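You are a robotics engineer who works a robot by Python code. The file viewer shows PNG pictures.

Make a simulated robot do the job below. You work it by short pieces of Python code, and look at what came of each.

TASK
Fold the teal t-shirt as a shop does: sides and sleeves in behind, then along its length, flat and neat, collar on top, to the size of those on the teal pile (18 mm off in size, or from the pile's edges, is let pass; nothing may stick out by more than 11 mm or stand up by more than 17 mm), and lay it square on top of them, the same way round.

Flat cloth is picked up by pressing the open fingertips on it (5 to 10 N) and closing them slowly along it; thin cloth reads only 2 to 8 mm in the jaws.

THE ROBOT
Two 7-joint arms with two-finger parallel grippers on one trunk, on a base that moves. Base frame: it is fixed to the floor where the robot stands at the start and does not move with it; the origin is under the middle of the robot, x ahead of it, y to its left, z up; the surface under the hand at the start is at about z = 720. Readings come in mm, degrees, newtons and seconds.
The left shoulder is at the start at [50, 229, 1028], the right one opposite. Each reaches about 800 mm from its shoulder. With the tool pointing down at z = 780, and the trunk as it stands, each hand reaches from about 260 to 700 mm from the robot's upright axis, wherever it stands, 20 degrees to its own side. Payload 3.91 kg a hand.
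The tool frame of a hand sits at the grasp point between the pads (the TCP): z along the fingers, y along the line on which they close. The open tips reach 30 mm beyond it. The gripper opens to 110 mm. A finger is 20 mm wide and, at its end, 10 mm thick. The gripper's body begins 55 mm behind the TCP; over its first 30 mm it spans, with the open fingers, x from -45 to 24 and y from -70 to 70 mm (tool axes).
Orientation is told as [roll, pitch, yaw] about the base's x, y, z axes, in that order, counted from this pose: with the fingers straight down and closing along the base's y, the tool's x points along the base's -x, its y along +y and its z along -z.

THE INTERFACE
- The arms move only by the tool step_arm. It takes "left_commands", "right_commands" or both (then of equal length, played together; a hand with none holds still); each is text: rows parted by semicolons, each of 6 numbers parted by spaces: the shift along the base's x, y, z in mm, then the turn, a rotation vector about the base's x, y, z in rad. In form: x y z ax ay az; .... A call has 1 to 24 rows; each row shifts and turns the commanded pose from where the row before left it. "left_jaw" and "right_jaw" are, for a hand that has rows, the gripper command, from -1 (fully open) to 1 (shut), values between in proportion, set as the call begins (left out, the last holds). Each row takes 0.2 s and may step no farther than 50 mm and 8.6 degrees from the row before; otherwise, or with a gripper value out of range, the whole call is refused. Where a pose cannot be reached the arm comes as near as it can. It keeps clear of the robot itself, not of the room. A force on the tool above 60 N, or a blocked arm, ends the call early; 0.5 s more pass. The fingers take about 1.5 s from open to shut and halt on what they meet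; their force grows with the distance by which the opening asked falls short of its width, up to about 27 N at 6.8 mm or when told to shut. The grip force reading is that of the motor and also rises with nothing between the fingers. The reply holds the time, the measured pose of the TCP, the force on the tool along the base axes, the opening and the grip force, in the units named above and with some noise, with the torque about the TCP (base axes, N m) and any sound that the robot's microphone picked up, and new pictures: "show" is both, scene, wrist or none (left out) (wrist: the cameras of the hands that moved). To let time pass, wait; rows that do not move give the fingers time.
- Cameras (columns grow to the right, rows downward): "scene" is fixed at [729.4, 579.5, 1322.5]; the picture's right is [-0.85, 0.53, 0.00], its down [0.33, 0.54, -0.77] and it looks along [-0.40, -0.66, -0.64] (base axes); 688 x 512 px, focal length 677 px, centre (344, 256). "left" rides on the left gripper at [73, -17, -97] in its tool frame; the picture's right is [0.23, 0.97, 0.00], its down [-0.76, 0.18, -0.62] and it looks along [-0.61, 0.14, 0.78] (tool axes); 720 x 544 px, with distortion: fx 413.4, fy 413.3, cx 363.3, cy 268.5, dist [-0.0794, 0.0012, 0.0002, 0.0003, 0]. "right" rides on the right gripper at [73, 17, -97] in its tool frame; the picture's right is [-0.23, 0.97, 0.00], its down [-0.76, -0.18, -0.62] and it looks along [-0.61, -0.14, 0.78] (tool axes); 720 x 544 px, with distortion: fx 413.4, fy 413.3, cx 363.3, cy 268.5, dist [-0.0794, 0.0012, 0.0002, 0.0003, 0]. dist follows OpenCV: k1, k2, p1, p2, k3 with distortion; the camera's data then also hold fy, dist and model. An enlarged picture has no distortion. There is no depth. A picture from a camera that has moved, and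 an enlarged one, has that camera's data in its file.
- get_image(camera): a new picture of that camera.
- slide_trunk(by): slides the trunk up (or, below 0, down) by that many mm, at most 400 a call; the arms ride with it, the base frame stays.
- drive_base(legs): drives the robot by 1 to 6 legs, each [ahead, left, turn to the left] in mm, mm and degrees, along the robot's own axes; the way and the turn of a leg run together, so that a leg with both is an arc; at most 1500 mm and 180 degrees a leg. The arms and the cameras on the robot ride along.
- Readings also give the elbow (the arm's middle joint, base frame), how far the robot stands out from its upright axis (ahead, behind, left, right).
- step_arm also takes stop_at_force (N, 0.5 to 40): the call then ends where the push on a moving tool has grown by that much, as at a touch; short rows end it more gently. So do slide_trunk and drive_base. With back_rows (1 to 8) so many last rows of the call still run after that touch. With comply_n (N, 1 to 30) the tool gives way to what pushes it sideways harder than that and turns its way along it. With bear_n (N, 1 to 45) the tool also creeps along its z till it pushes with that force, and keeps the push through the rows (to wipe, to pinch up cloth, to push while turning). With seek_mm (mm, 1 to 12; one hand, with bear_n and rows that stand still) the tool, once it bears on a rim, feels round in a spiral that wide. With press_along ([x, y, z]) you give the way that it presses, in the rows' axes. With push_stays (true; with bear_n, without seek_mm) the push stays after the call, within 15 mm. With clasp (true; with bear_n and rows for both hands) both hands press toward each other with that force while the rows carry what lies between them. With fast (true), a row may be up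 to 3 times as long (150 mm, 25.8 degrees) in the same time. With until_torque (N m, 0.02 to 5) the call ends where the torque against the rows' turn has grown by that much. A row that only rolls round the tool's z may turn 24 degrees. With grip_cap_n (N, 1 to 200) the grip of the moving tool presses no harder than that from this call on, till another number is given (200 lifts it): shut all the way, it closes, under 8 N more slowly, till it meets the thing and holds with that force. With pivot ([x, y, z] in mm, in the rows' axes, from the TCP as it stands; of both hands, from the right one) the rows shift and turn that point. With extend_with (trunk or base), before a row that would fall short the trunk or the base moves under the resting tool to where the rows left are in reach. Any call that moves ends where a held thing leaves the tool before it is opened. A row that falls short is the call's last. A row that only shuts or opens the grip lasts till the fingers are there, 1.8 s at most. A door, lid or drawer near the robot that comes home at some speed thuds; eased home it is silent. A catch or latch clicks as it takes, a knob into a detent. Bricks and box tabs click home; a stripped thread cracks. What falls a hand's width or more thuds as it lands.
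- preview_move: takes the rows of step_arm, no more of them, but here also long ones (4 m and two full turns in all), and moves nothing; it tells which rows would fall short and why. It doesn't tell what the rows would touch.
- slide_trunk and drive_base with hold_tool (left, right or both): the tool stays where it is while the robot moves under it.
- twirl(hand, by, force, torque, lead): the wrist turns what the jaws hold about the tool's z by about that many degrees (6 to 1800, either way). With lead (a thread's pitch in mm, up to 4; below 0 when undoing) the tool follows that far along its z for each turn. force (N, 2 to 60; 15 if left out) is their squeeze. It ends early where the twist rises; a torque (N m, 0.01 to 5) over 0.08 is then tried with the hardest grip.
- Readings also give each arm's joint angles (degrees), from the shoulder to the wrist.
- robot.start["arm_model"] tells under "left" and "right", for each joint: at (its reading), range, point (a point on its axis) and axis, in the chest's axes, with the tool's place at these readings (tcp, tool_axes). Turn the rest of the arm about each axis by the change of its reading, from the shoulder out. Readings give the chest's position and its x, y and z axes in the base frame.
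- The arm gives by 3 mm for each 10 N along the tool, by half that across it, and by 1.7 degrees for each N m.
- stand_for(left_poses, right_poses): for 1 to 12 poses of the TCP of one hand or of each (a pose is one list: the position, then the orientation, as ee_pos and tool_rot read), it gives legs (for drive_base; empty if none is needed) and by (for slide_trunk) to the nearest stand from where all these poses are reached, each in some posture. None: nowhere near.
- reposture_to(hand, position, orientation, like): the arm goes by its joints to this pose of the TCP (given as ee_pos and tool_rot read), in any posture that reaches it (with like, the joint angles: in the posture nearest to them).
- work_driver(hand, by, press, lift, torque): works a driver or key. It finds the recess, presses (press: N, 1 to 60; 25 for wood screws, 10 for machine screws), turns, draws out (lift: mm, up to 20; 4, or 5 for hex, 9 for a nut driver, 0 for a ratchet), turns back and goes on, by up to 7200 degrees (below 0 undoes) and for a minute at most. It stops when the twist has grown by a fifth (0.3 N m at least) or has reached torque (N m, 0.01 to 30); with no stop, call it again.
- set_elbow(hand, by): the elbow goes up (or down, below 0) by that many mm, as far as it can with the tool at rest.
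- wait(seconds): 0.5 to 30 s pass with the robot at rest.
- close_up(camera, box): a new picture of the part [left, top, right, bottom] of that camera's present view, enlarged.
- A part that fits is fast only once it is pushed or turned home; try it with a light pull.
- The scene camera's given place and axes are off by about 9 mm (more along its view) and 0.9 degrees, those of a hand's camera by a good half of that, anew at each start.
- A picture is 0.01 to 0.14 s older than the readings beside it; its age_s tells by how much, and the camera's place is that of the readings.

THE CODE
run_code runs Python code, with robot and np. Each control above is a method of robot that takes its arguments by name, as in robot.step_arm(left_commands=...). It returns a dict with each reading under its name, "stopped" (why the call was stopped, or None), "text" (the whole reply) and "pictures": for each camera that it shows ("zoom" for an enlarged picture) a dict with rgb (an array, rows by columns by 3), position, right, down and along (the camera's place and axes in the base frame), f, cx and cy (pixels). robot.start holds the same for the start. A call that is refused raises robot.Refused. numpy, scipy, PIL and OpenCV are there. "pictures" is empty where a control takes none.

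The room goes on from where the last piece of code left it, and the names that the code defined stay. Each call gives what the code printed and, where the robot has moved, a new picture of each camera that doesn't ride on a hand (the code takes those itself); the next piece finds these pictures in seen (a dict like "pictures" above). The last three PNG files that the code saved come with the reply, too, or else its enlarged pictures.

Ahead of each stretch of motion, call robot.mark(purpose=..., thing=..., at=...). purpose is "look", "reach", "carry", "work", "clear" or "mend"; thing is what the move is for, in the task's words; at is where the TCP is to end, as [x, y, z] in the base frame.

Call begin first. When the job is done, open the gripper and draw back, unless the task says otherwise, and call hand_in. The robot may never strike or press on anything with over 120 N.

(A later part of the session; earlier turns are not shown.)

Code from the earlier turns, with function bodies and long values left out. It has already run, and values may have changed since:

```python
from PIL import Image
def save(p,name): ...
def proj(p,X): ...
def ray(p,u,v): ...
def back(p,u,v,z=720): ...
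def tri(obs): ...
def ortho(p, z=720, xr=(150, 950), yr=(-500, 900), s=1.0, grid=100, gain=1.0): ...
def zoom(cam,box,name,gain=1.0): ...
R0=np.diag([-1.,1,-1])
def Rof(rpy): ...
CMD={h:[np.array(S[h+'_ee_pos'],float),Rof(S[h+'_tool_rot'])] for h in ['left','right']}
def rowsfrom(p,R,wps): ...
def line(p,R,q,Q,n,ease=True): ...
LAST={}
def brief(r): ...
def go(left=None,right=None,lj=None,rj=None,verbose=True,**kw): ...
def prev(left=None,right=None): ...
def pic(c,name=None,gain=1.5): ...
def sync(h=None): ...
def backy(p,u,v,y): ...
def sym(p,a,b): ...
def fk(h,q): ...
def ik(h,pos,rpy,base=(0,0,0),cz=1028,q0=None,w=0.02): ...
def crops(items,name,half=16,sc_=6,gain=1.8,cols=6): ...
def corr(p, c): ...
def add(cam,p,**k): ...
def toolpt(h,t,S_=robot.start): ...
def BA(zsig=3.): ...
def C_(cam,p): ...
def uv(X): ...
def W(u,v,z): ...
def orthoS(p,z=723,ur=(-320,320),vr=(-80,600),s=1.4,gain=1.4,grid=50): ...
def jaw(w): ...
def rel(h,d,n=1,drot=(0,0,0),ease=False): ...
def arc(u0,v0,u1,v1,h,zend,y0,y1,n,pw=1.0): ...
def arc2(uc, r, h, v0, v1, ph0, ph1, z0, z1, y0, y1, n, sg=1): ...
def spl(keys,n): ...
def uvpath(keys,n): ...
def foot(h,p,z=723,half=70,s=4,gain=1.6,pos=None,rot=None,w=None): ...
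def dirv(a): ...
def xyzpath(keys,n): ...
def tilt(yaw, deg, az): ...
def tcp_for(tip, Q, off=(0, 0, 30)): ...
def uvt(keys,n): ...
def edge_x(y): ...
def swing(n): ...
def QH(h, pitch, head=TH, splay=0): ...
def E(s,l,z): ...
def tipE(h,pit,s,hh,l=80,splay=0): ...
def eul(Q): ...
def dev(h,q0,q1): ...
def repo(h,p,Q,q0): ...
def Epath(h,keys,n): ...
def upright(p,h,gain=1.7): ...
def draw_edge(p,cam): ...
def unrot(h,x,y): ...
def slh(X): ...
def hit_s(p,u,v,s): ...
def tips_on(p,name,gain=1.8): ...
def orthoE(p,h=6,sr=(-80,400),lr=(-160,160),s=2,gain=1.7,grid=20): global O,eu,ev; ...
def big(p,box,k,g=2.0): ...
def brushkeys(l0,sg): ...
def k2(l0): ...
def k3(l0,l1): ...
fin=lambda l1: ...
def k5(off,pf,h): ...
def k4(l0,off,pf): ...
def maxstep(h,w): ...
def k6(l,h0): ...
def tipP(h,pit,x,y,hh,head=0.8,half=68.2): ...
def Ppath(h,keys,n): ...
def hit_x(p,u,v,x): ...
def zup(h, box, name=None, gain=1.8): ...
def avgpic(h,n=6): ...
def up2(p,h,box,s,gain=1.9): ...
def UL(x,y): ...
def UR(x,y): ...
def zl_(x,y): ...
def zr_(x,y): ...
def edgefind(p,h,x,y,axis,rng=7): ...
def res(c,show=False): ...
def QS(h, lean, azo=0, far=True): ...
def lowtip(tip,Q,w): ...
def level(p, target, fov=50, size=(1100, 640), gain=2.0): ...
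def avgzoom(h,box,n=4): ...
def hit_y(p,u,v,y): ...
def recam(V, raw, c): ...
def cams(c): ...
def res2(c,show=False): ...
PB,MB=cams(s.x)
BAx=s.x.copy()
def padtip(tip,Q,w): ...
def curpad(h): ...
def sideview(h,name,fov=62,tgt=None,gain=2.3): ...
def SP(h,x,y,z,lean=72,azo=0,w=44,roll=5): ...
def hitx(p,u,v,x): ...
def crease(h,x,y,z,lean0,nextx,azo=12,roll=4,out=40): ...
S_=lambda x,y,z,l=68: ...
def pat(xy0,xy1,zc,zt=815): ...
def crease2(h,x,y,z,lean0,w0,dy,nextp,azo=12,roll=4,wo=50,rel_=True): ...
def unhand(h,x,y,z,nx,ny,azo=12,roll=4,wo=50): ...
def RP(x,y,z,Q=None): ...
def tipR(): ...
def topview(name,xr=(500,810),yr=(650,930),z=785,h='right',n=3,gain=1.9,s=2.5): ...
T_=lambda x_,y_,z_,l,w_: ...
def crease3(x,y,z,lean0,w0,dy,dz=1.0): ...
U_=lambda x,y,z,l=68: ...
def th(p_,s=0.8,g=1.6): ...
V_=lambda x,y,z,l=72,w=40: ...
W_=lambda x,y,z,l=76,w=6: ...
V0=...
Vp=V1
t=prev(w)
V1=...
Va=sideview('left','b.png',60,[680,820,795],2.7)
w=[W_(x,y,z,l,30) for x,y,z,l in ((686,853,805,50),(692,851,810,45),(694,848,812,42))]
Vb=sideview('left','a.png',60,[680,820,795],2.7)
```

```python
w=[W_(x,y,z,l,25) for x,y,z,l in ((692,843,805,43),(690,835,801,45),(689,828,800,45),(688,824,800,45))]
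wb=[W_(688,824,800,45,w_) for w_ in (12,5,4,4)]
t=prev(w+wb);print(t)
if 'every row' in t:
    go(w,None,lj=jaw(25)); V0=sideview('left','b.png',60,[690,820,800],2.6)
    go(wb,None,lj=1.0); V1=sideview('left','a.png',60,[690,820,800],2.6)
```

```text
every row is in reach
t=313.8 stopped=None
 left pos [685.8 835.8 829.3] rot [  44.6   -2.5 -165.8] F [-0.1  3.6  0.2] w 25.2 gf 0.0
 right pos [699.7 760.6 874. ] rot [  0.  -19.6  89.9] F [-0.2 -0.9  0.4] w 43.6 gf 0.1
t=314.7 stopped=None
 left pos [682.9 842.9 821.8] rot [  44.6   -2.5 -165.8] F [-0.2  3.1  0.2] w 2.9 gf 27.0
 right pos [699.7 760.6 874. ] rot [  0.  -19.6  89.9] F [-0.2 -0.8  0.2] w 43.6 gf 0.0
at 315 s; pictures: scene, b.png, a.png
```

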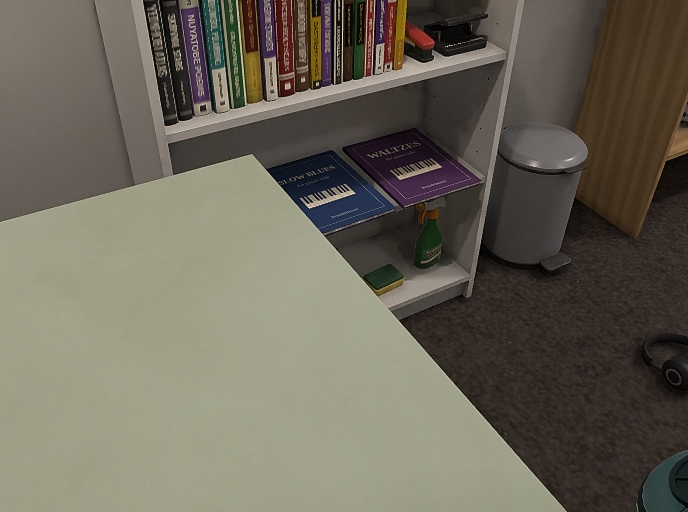

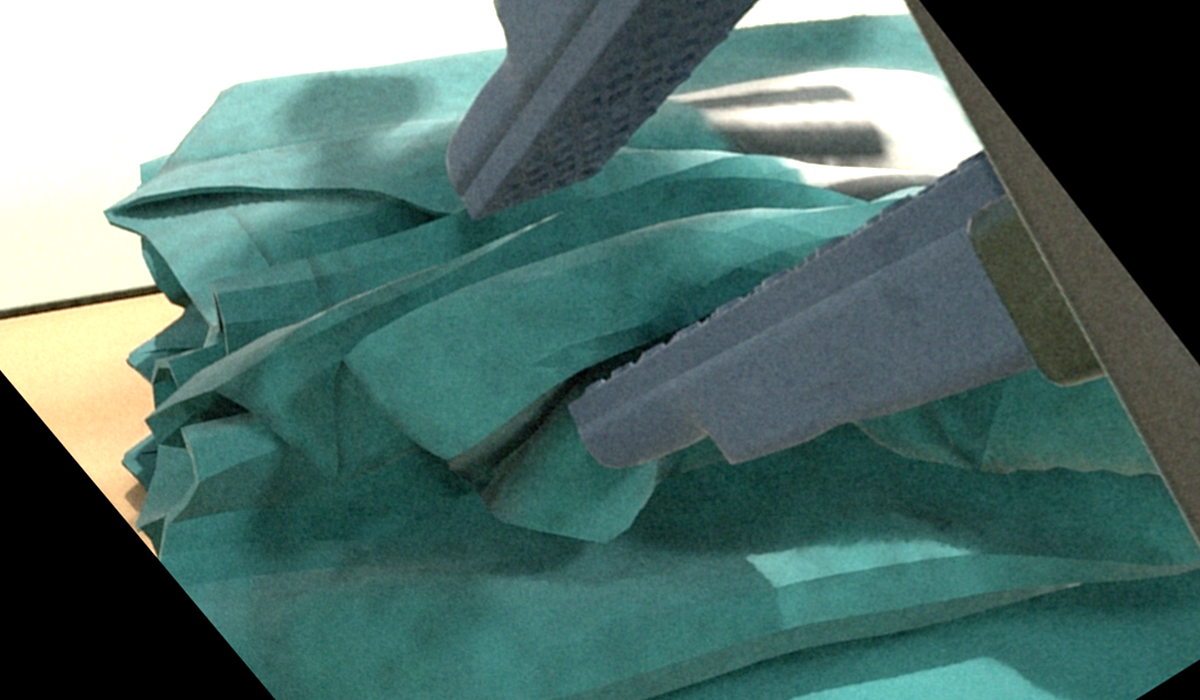

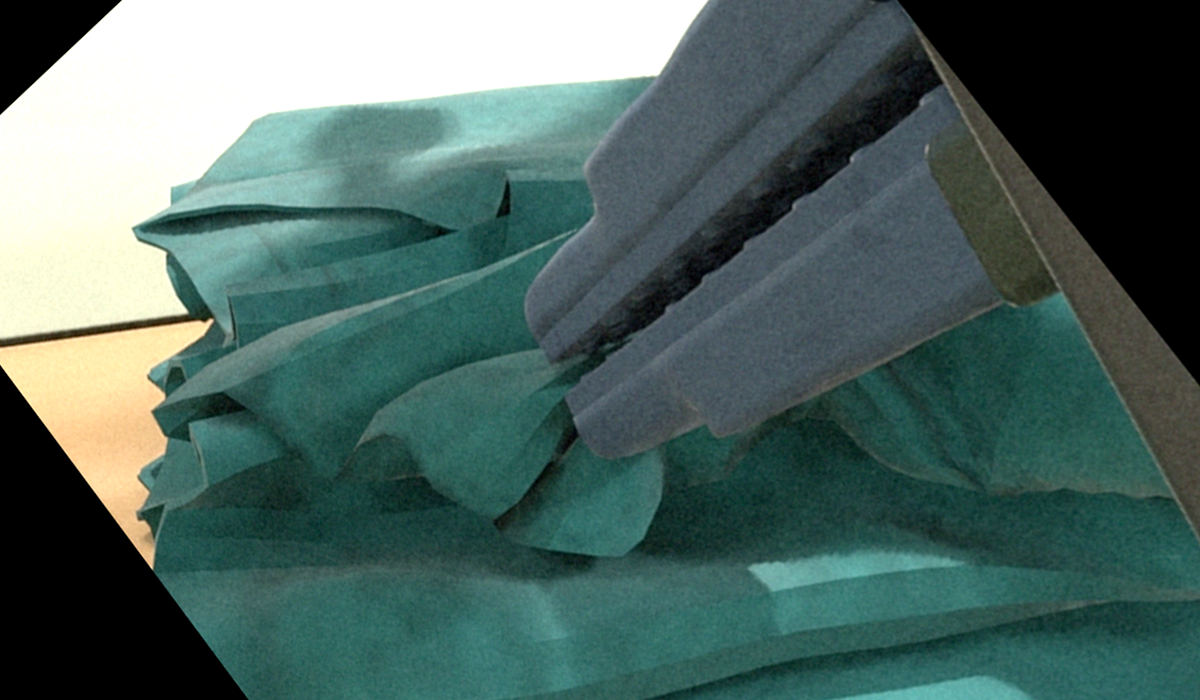

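```python
w=[W_(x,y,z,l,3) for x,y,z,l in ((689,829,800,48),(691,837,799,53),(693,846,798,58),(694.5,854,796,63),(695.5,860,795,66),(696,862,794,67))]
t=prev(w);print(t)
if 'every row' in t:
    go(w,None); print(curpad('left'))
    V1=sideview('left','a.png',70,[690,845,790],2.5)
    RT=avgpic('right',4); RTc=corr(RT,MB['right']); Image.fromarray(ortho(RTc,z=790,xr=(510,790),yr=(690,930),s=2.5,grid=50,gain=2.0)).save('b.png')
```

```text
every row is in reach
t=316.4 stopped=None
 left pos [689.7 888.8 806.4] rot [  66.6   -2.9 -166.8] F [ 0.1  4.6 -0.5] w 2.5 gf 27.3
 right pos [699.7 760.5 874.1] rot [  0.  -19.6  89.9] F [-0.2 -0.8  0.1] w 43.6 gf 0.0
[695.23037418 862.32722201 793.35509728]
at 318 s; pictures: scene, a.png, b.png
```

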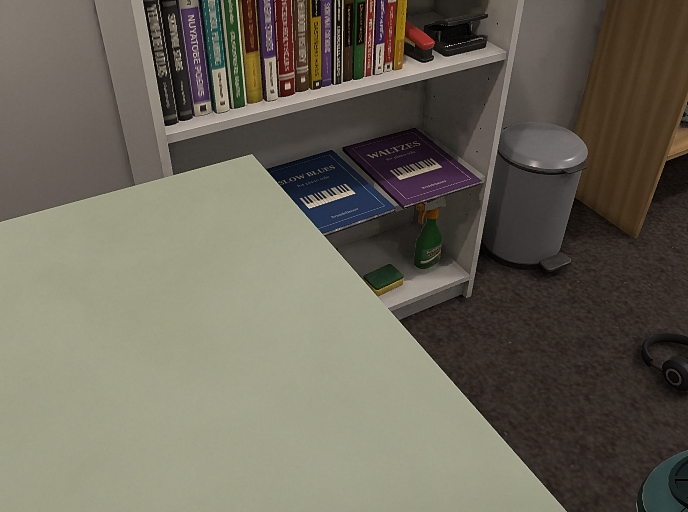

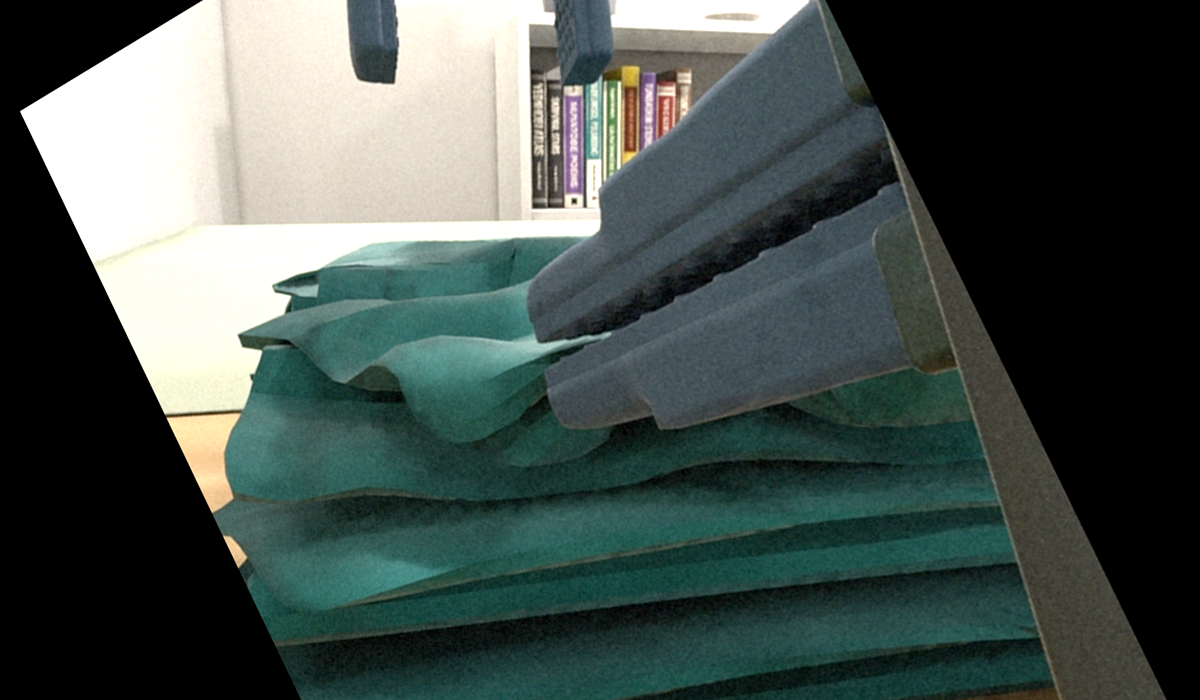

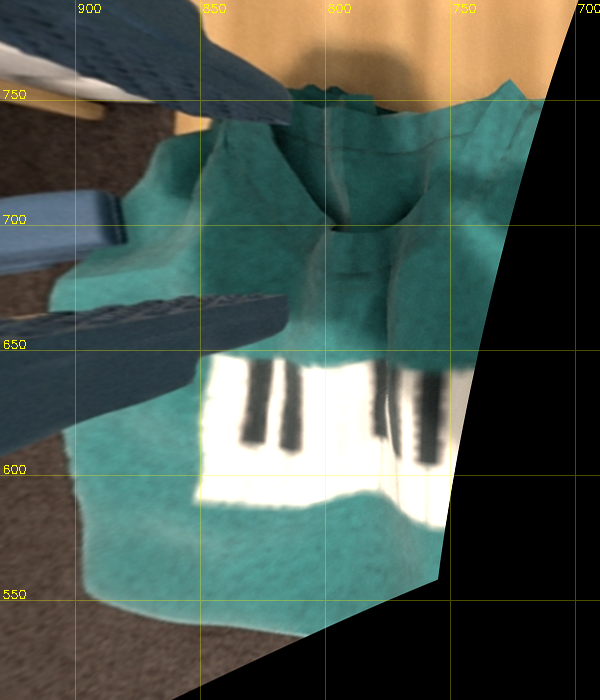

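```python
w=[W_(x,y,z,l,3) for x,y,z,l in ((697,867,795,68),(698,873,796,69),(699,878,796,70),(699,880,796,70))]
go(w,None); print(curpad('left'))
V1=sideview('left','a.png',70,[690,855,790],2.5)
RT=avgpic('right',4); RTc=corr(RT,MB['right']); Image.fromarray(ortho(RTc,z=790,xr=(510,790),yr=(690,930),s=2.5,grid=50,gain=2.0)).save('b.png')
```

```text
t=321.5 stopped=None
 left pos [693.3 907.  806.5] rot [  69.6   -3.  -167. ] F [ 0.1  4.6 -0.5] w 2.5 gf 27.4
 right pos [699.7 760.6 874. ] rot [  0.  -19.6  89.9] F [-0.2 -0.9  0.1] w 43.6 gf 0.2
[698.93425855 879.88985656 794.88717291]
at 322 s; pictures: scene, a.png, b.png
```

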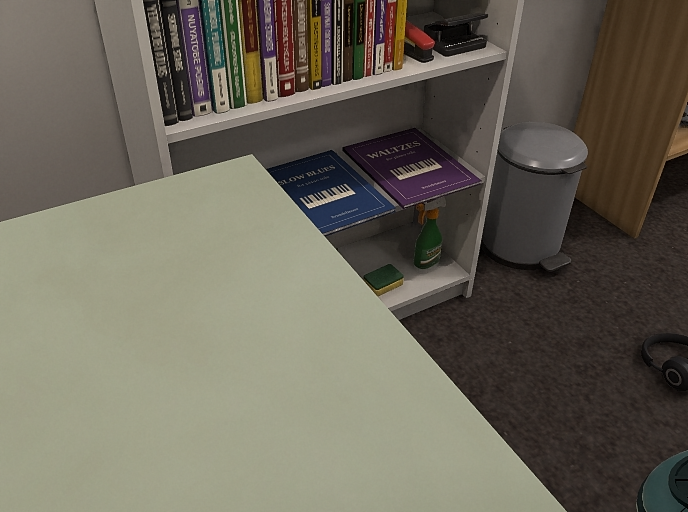

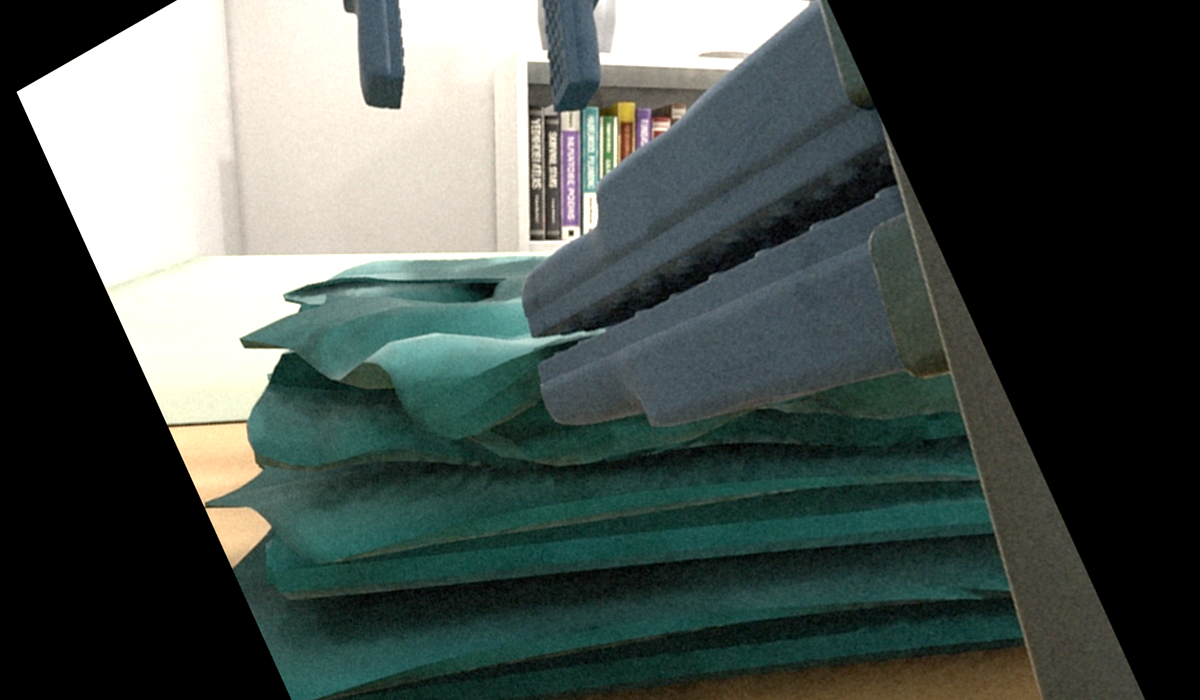

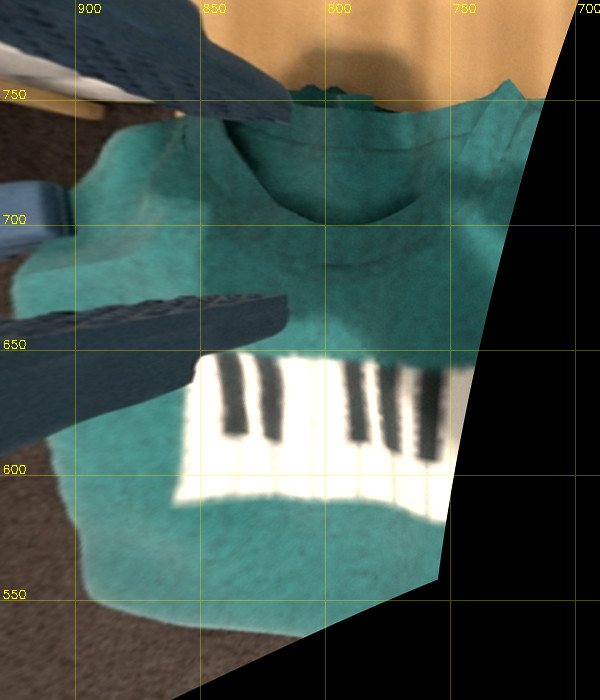

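```python
w=[W_(x,y,z,l,3) for x,y,z,l in ((699,879,792,73),(699,876,788,75),(699,873,785,76))]
go(w,None,verbose=False)
w=[W_(699,873,784,76,w_) for w_ in (16,30)]+[W_(x,y,z,l,30) for x,y,z,l in ((698,880,782,75),(696,892,781,73),(692,908,783,71),(686,922,790,68))]
go(w,None,lj=jaw(30))
Va=sideview('left','a.png',70,[680,865,782],2.5)
RT=avgpic('right',4); RTc=corr(RT,MB['right']); Image.fromarray(ortho(RTc,z=790,xr=(510,790),yr=(690,930),s=2.5,grid=50,gain=2.0)).save('b.png')
```

```text
t=324.7 stopped=None
 left pos [682.  943.1 814.5] rot [  67.6   -3.  -166.8] F [ 0.3  4.6 -0.7] w 29.5 gf 0.0
 right pos [699.7 760.5 873.8] rot [  0.  -19.6  89.9] F [ 0.  -0.8  0.2] w 43.6 gf 0.0
at 325 s; pictures: scene, a.png, b.png
```

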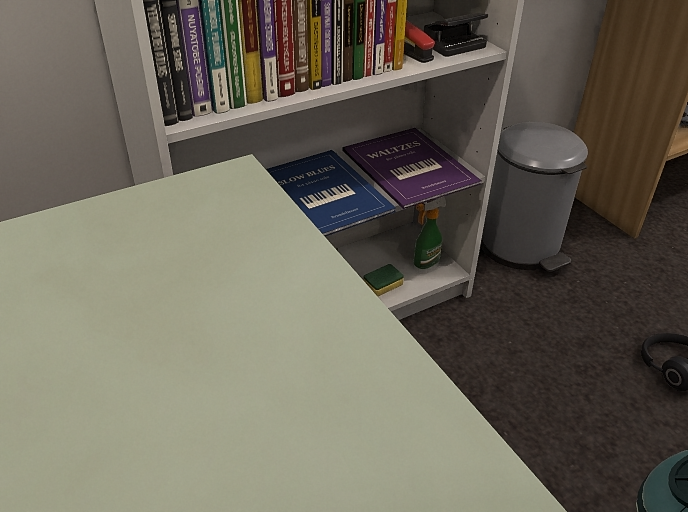

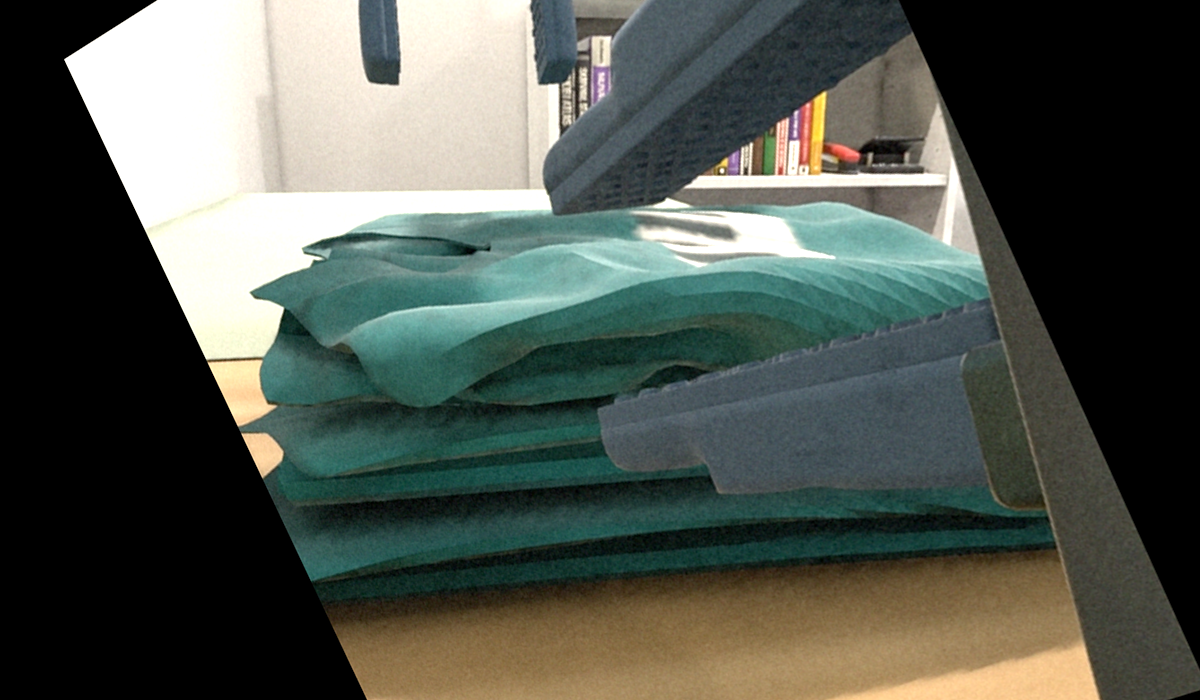

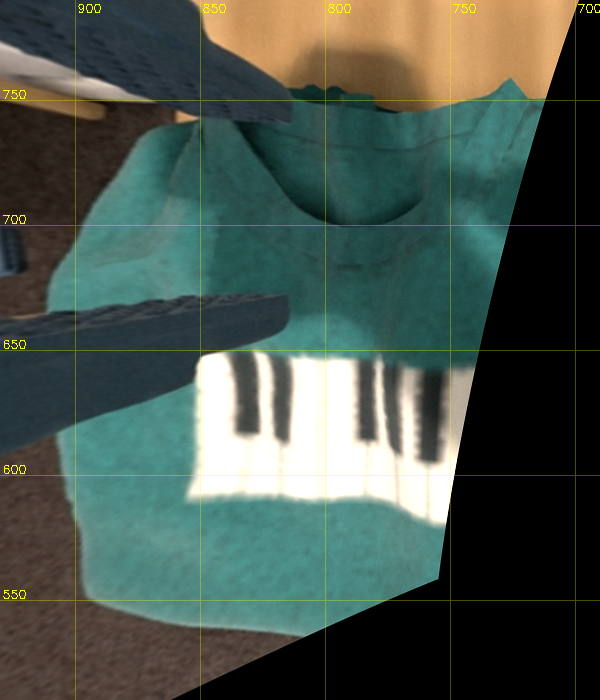

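```python
S_=lambda x,y,z,l=67: SP('left',x,y,z,lean=l,azo=12,roll=2,w=30)
w0=[S_(*k) for k in spl([(686,920,792),(680,905,815),(670,870,826),(664,842,820)],6)]
w1=[S_(664,y,z) for y,z in ((840,810),(839,801),(838,795),(838,791),(838,788),(838,786))]
t=prev(w0+w1);print(t)
if 'every row' in t:
    robot.mark(purpose='mend',thing="left side of the teal t-shirt (pat flat)",at=[float(v) for v in w1[-1][0]])
    go(w0+w1[:2],None,verbose=False); r=go(w1[2:],None,stop_at_force=3); print(curpad('left')); sync('left')
    zc=curpad('left')[2]
    wA=pat((664,838),(695,832),788,818)+pat((695,832),(633,846),788,820)
    wB=pat((633,846),(602,852),788,818)+[S_(602,852,800),S_(604,858,816)]
    print(prev(wA+wB[:8]))
    go(wA,None); go(wB,None)
    Va=sideview('left','a.png',80,[610,850,785],2.4)
```

```text
every row is in reach
t=327.9 stopped=None
 left pos [659.9 858.5 811.8] rot [  66.7   -2.1 -167.1] F [0.1 4.7 1.2] w 29.2 gf 0.0
 right pos [699.6 760.6 874.1] rot [  0.  -19.6  89.9] F [-0.1 -0.9  0.1] w 43.6 gf 0.1
[663.85921769 837.06446131 786.54129306]
every row is in reach
t=331.7 stopped=None
 left pos [628.5 867.7 812.9] rot [  67.1   -1.8 -167.3] F [0.  4.7 0.5] w 29.5 gf 0.1
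 right pos [699.6 760.6 874.1] rot [  0.  -19.6  89.9] F [-0.1 -0.7  0.2] w 43.6 gf 0.1
t=334.1 stopped=None
 left pos [599.8 880.1 840.8] rot [  66.9   -1.8 -167.3] F [ 0.2  4.6 -0.5] w 29.5 gf 0.1
 right pos [699.7 760.6 874. ] rot [  0.  -19.6  89.9] F [-0.2 -0.9  0.1] w 43.6 gf 0.0
at 334 s; pictures: scene, a.png
```

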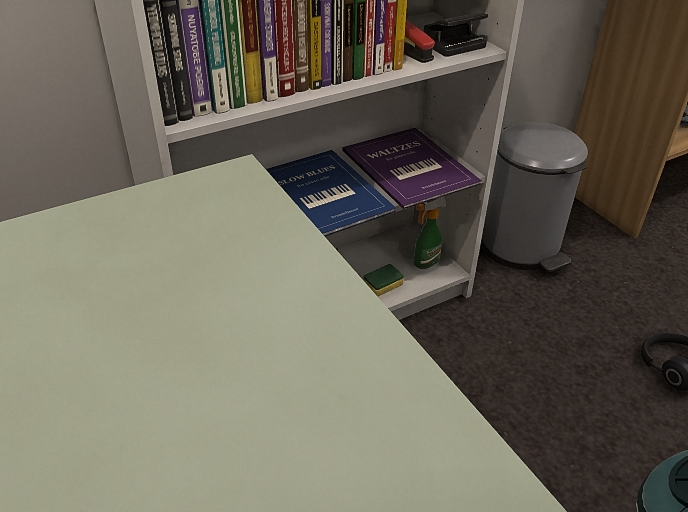

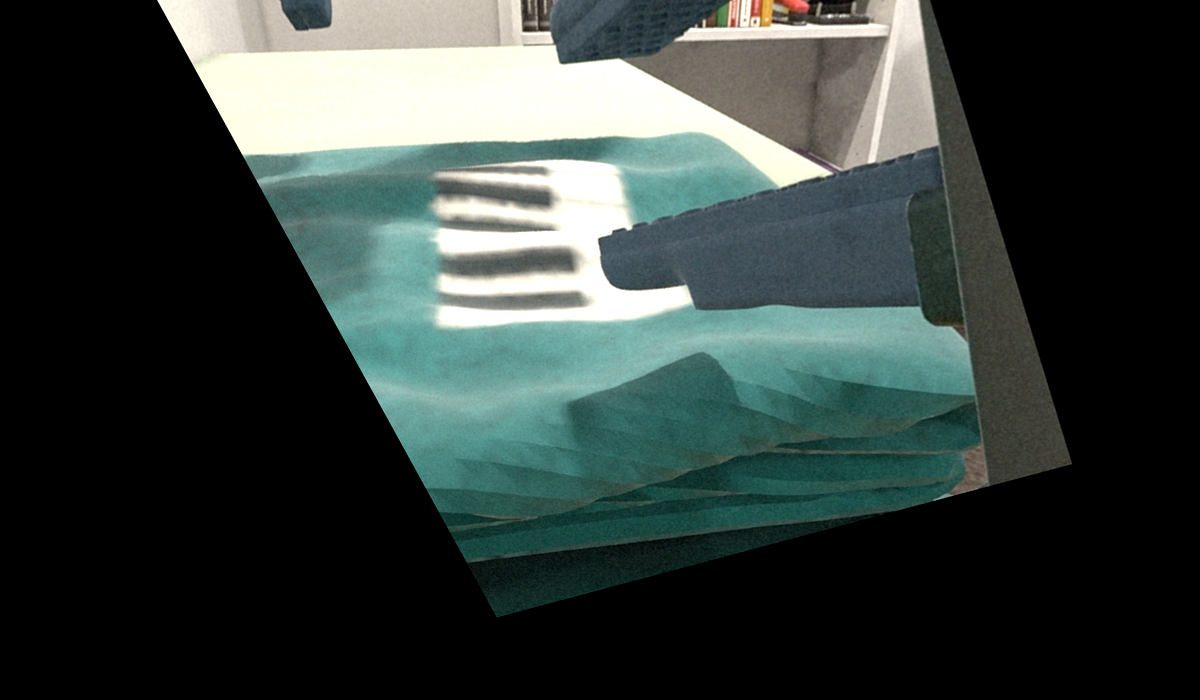

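```python
sync('right')
QLo=Rof([10.2,0,-90.1]);QRo=Rof([-10,0,90])
wl=line(*CMD['left'],[683.3,880.7,938.4],QLo,16); wl=[(p_+np.array([0,8,15])*np.sin(np.pi*(i+1)/16),q_) for i,(p_,q_) in enumerate(wl)]
wr=line(*CMD['right'],[684.1,704.9,938.3],QRo,10); wr=wr+[wr[-1]]*6
t=prev(wl,wr);print(t)
if 'every row' in t:
    robot.mark(purpose='mend',thing="teal pile (on the way to push it back)",at=[683,881,938])
    go(wl,wr,lj=jaw(60),rj=jaw(60))
    LA2=avgpic('left',8);RA2=avgpic('right',8)
    LA2c=corr(LA2,BAx[0:6]+BAx[12:18]);RA2c=corr(RA2,BAx[6:12]+BAx[18:24])
    Image.fromarray(np.hstack([upright(LA2,'left',1.9),upright(RA2,'right',1.9)])).save('a.png')
    o1=ortho(LA2c,z=780,xr=(490,810),yr=(650,930),s=2.0,grid=50,gain=1.9);o2=ortho(RA2c,z=780,xr=(490,810),yr=(650,930),s=2.0,grid=50,gain=1.9)
    Image.fromarray(np.hstack([o1,o2])).save('b.png')
```

```text
every row is in reach
t=337.7 stopped=None
 left pos [684.2 881.7 937.6] rot [ 10.1  -0.2 -90.1] F [ 0.2 -0.1 -0.3] w 59.8 gf 0.0
 right pos [684.9 705.  938. ] rot [-10.   -0.2  90.1] F [ 0.3 -0.5  0.5] w 59.8 gf 0.1
at 338 s; pictures: scene, a.png, b.png
```

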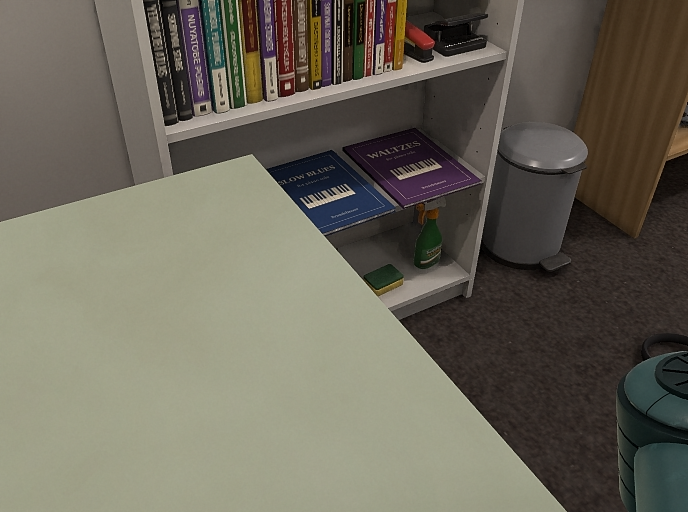

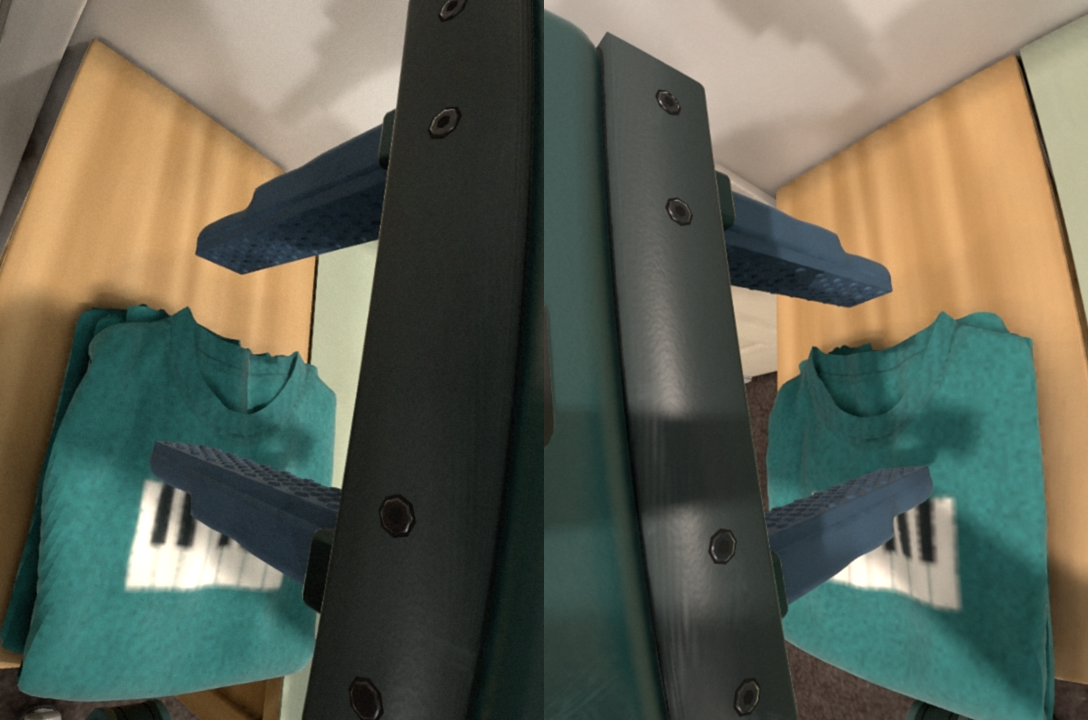

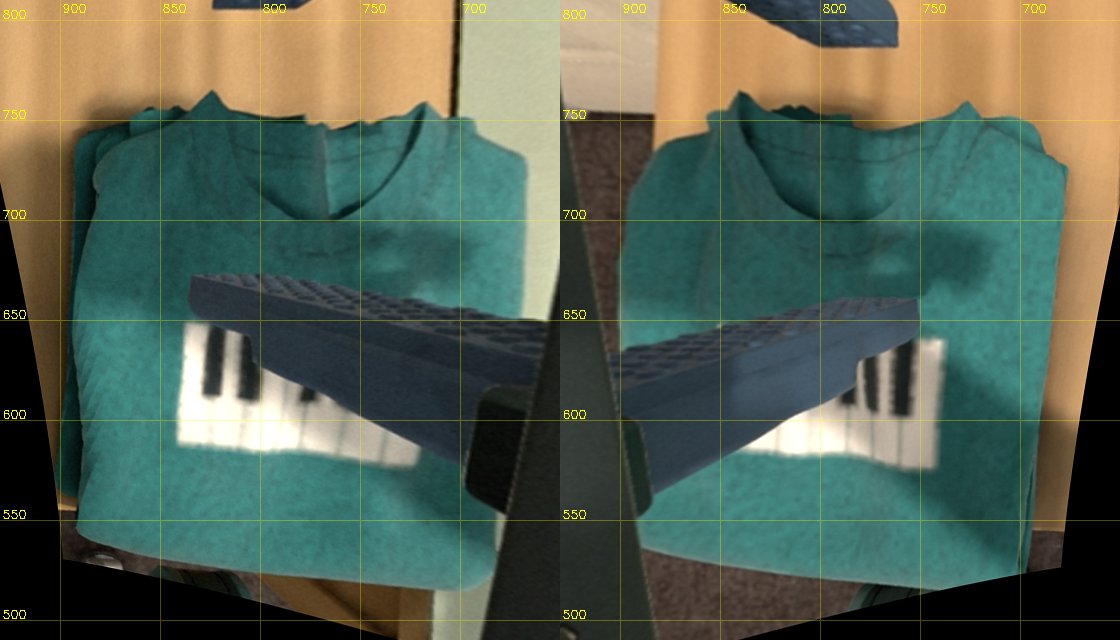

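```python
sync()
R_=lambda x,y,z,l=72,w=30: SP('right',x,y,z,lean=l,azo=12,roll=3,w=w)
p1,Q1=R_(664,655,782)
w=line(*CMD['right'],p1,Q1,17)
w=[(p_+np.array([0,-18,8])*np.sin(np.pi*(i+1)/17),q_) for i,(p_,q_) in enumerate(w)]
for p_,q_ in w[8::2]:
    M_=q_.as_matrix()@R0; print(np.round(p_+M_@[0,25,30]),np.round(p_+M_@[0,-25,30]),np.round(min((p_+M_@[0,s*70,-55])[2] for s in (1,-1))))
t=prev(None,w+[R_(664,700,789,76),R_(660,725,790,70)]);print(t)
if 'every row' in t:
    robot.mark(purpose='mend',thing="right side fold of the teal t-shirt (slide the flap in)",at=[float(v) for v in p1])
    go(None,w,rj=jaw(30)); print(curpad('right'),LAST['right_elbow'])
    Va=sideview('right','a.png',70,[665,690,780],2.3)
```

```text
[667. 655. 837.] [700. 674. 870.] 868.0
[667. 650. 818.] [692. 670. 857.] 833.0
[666. 648. 800.] [683. 667. 843.] 801.0
[664. 649. 784.] [675. 666. 830.] 775.0
[663. 652. 773.] [669. 667. 820.] 756.0
every row is in reach
t=341.5 stopped=None
 left pos [683.8 881.5 937.5] rot [ 10.2  -0.2 -90.2] F [ 0.1 -0.1 -0.3] w 59.8 gf 0.1
 right pos [658.8 631.9 806.1] rot [-72.2  -2.7 167.3] F [-1.1 -2.2 -0.2] w 29.5 gf 0.0
[663.02156246 655.6067787  782.9110036 ] [329.0, 389.9, 850.1]
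at 341 s; pictures: scene, a.png
```

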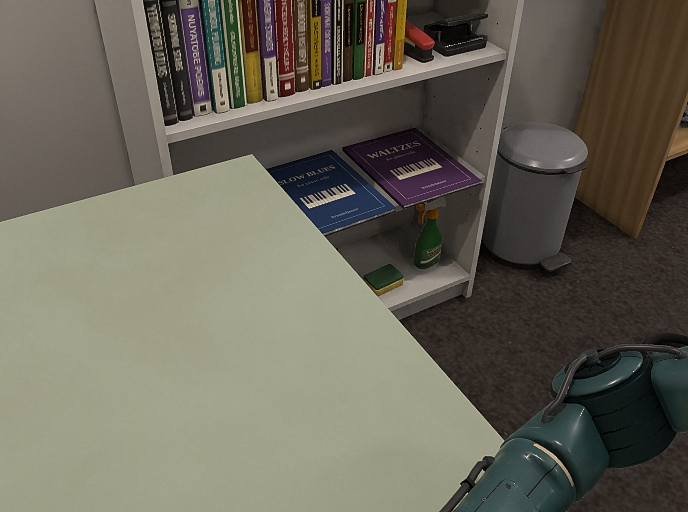

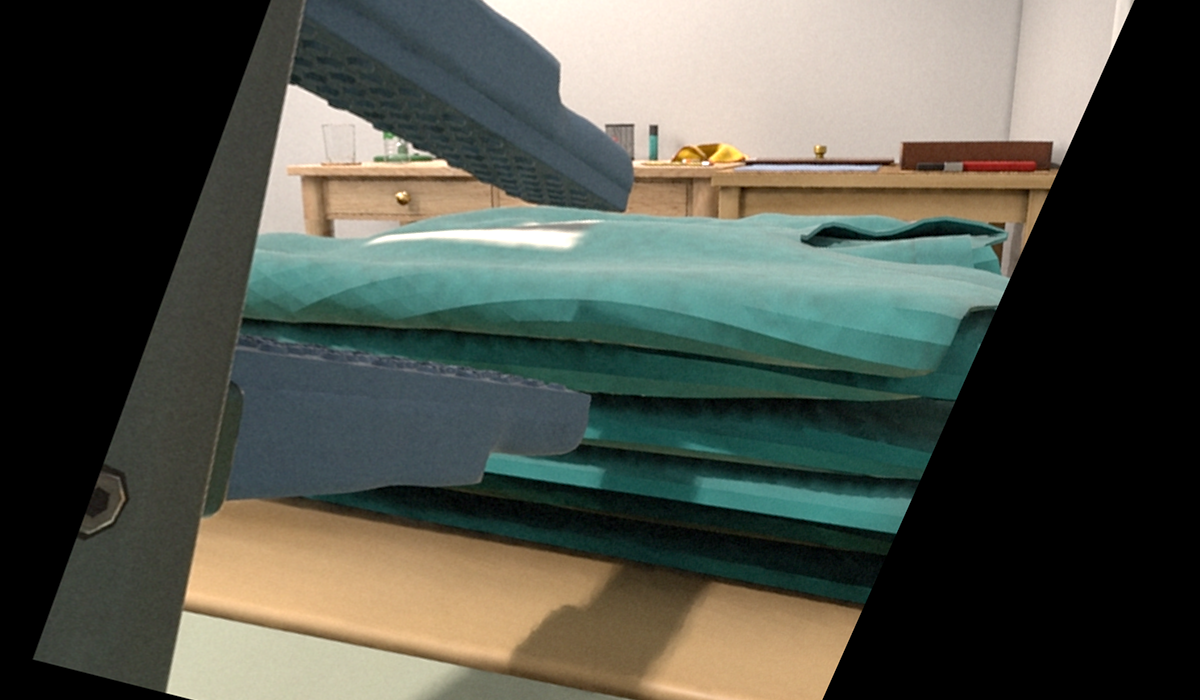

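```python
for nm,(u,v) in dict(top=(600,262),nose=(600,310),under=(600,341),lowBot=(600,393),under2=(700,354),under3=(900,376),top3=(900,300),pileUp=(600,441),pileLow=(600,490),farSil=(530,208),collar=(950,219)).items():
    print(nm,[np.round(hit_y(Va,u,v,y)[[0,2]]).tolist() for y in (680,690,700,710,830,880)])
print(Va['position'])
print('neckR',tri([(LA2c,*UL(298,351)),(RA2c,*UR(944,311))])[0],'neckL',tri([(LA2c,*UL(188,306)),(RA2c,*UR(811,346))])[0],'prTL',tri([(LA2c,*UL(146,479)),(RA2c,*UR(812,492))])[0])
V4=sideview('right','a.png',36,[670,690,780],2.8)
```

```text
top [[668.0, 800.0], [665.0, 798.0], [662.0, 797.0], [660.0, 796.0], [629.0, 778.0], [616.0, 771.0]]
nose [[668.0, 791.0], [665.0, 789.0], [662.0, 786.0], [660.0, 784.0], [629.0, 760.0], [616.0, 750.0]]
under [[668.0, 784.0], [665.0, 782.0], [662.0, 780.0], [660.0, 777.0], [629.0, 748.0], [616.0, 736.0]]
lowBot [[668.0, 774.0], [665.0, 771.0], [662.0, 768.0], [660.0, 764.0], [629.0, 727.0], [616.0, 712.0]]
under2 [[687.0, 783.0], [686.0, 780.0], [685.0, 778.0], [683.0, 775.0], [667.0, 745.0], [661.0, 733.0]]
under3 [[724.0, 781.0], [725.0, 779.0], [726.0, 776.0], [727.0, 773.0], [738.0, 742.0], [743.0, 728.0]]
top3 [[723.0, 795.0], [724.0, 793.0], [724.0, 792.0], [725.0, 790.0], [736.0, 769.0], [741.0, 760.0]]
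pileUp [[668.0, 764.0], [665.0, 760.0], [662.0, 756.0], [660.0, 752.0], [629.0, 708.0], [616.0, 689.0]]
pileLow [[668.0, 753.0], [665.0, 749.0], [662.0, 744.0], [660.0, 740.0], [629.0, 687.0], [616.0, 665.0]]
farSil [[654.0, 810.0], [650.0, 809.0], [647.0, 808.0], [643.0, 807.0], [602.0, 798.0], [584.0, 794.0]]
collar [[730.0, 810.0], [731.0, 809.0], [732.0, 808.0], [734.0, 807.0], [750.0, 797.0], [756.0, 793.0]]
[708.44801433 521.46933301 822.8967812 ]
neckR [756.70886296 722.81158317 786.32804764] neckL [759.37479191 830.66847064 793.35363549] prTL [649.13410699 841.74407064 790.53836165]
at 341 s; pictures: a.png
```

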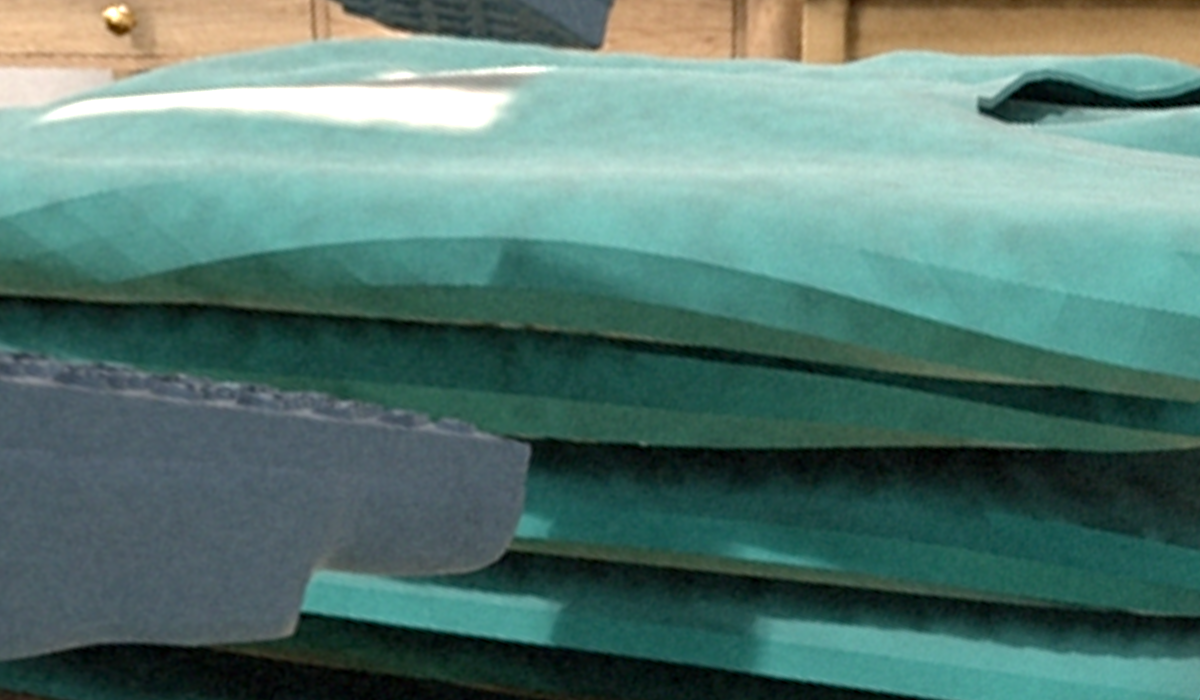

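```python
w=[R_(664,y,z,l) for y,z,l in ((668,779,73),(680,779,74),(688,781,74),(693,786,72),(697,790,68),(700,791,63))]
wb=[R_(664,700,791,62,w_) for w_ in (16,6,5)]
t=prev(None,w+wb);print(t)
if 'every row' in t:
    go(None,w); V0=sideview('right','b.png',60,[665,700,790],2.4)
    go(None,wb,rj=1.0); V1=sideview('right','a.png',60,[665,700,790],2.4)
```

```text
every row is in reach
t=343.1 stopped=None
 left pos [683.7 881.4 937.6] rot [ 10.2  -0.2 -90.2] F [ 0.   0.  -0.2] w 59.8 gf 0.1
 right pos [660.1 679.8 817.8] rot [-62.9  -2.6 166.6] F [-0.9 -2.4 -0.1] w 29.5 gf 0.0
t=344.1 stopped=None
 left pos [683.7 881.5 937.6] rot [ 10.2  -0.2 -90.2] F [-0.1  0.  -0.3] w 59.8 gf 0.0
 right pos [658.3 675.5 807.6] rot [-62.   -2.4 166.6] F [-0.5 -2.   0.2] w 3.6 gf 27.2
at 344 s; pictures: scene, b.png, a.png
```

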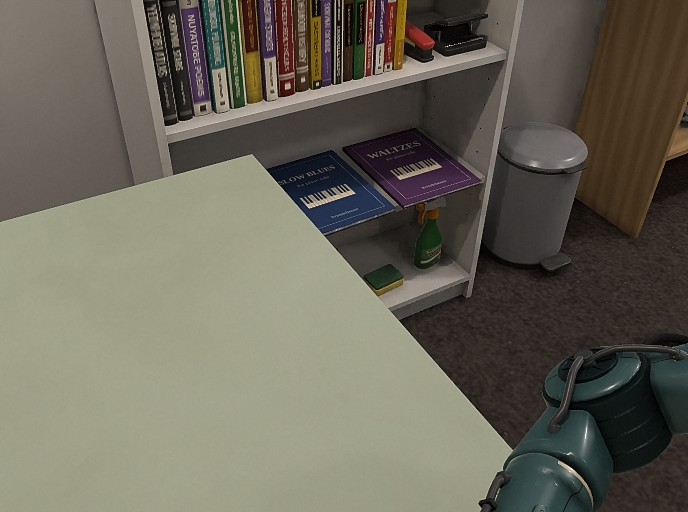

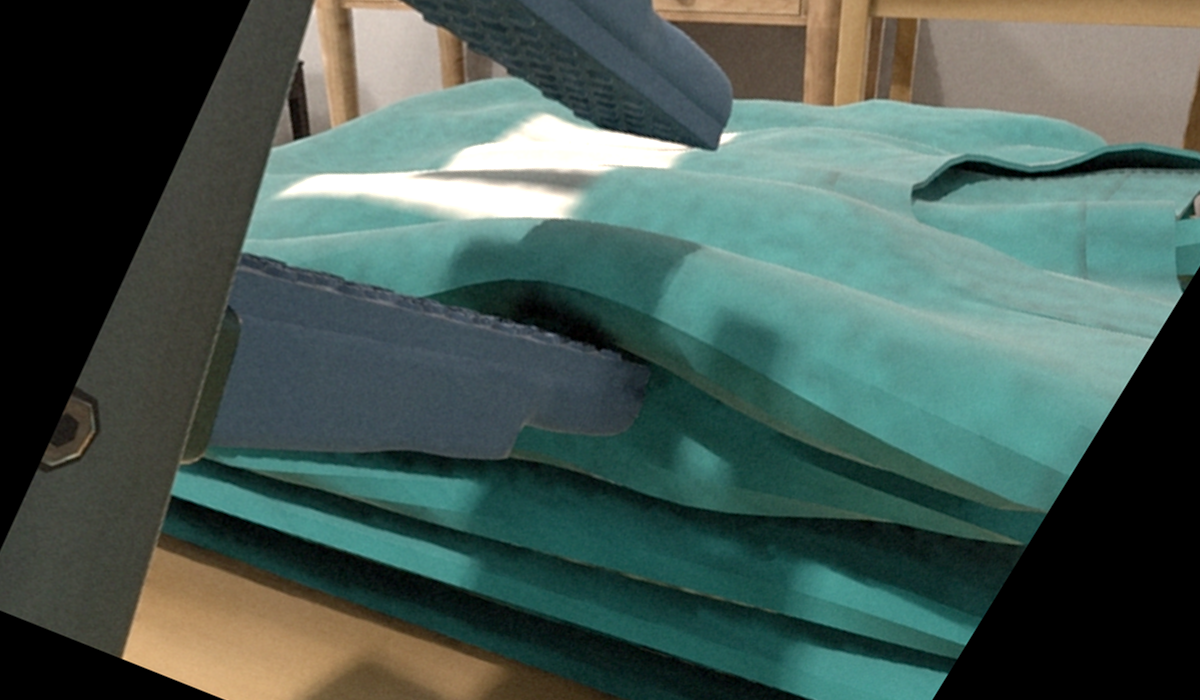

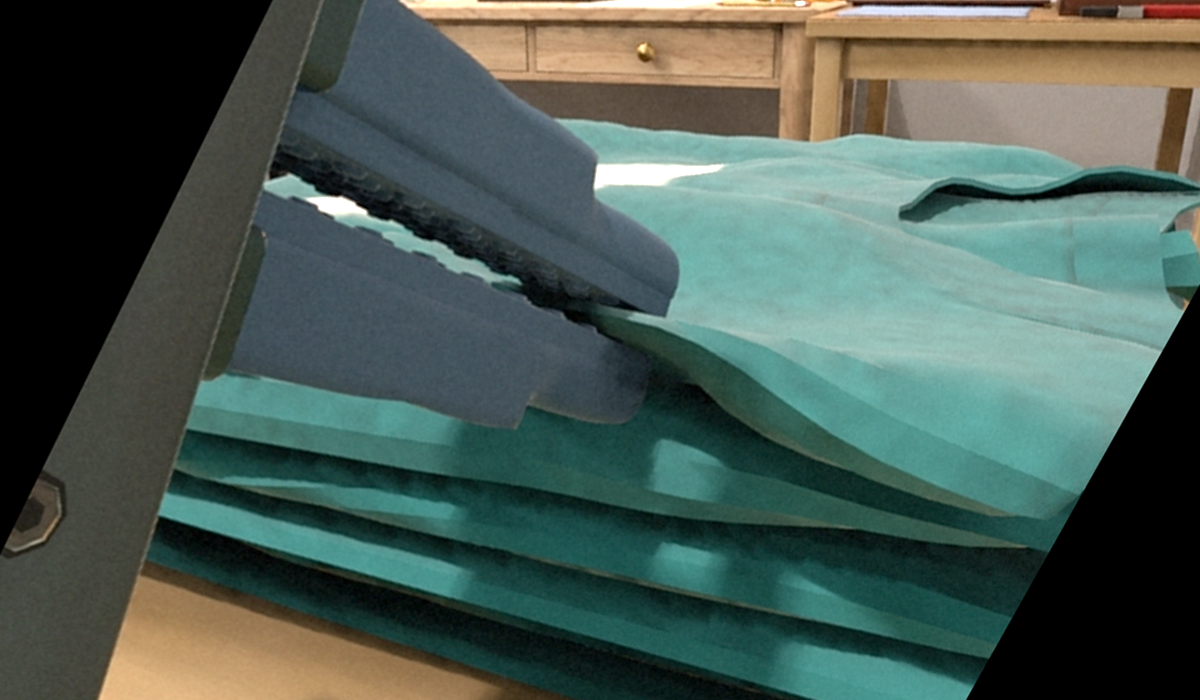

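```python
w=[R_(x,y,z,l,4) for x,y,z,l in ((664,704,792,65),(663.5,711,792,68),(663,718,792,70),(662,725,792,70),(661,730,791.5,70),(661,731,791,70))]
t=prev(None,w);print(t)
if 'every row' in t:
    go(None,w); V1=sideview('right','a.png',70,[665,725,790],2.4)
    def ltop(name,z=785):
        P_=corr(avgpic('left',4),BAx[0:6]+BAx[12:18]); Image.fromarray(ortho(P_,z=z,xr=(500,790),yr=(650,920),s=2.5,grid=50,gain=1.9)).save(name); return P_
    ltop('b.png')
```

```text
every row is in reach
t=345.5 stopped=None
 left pos [683.7 881.5 937.3] rot [ 10.2  -0.2 -90.2] F [ 0.2  0.  -0.4] w 59.8 gf 0.1
 right pos [654.9 703.6 803.4] rot [-70.   -2.7 167. ] F [-0.7 -2.9  0.7] w 3.6 gf 27.2
at 346 s; pictures: scene, a.png, b.png
```

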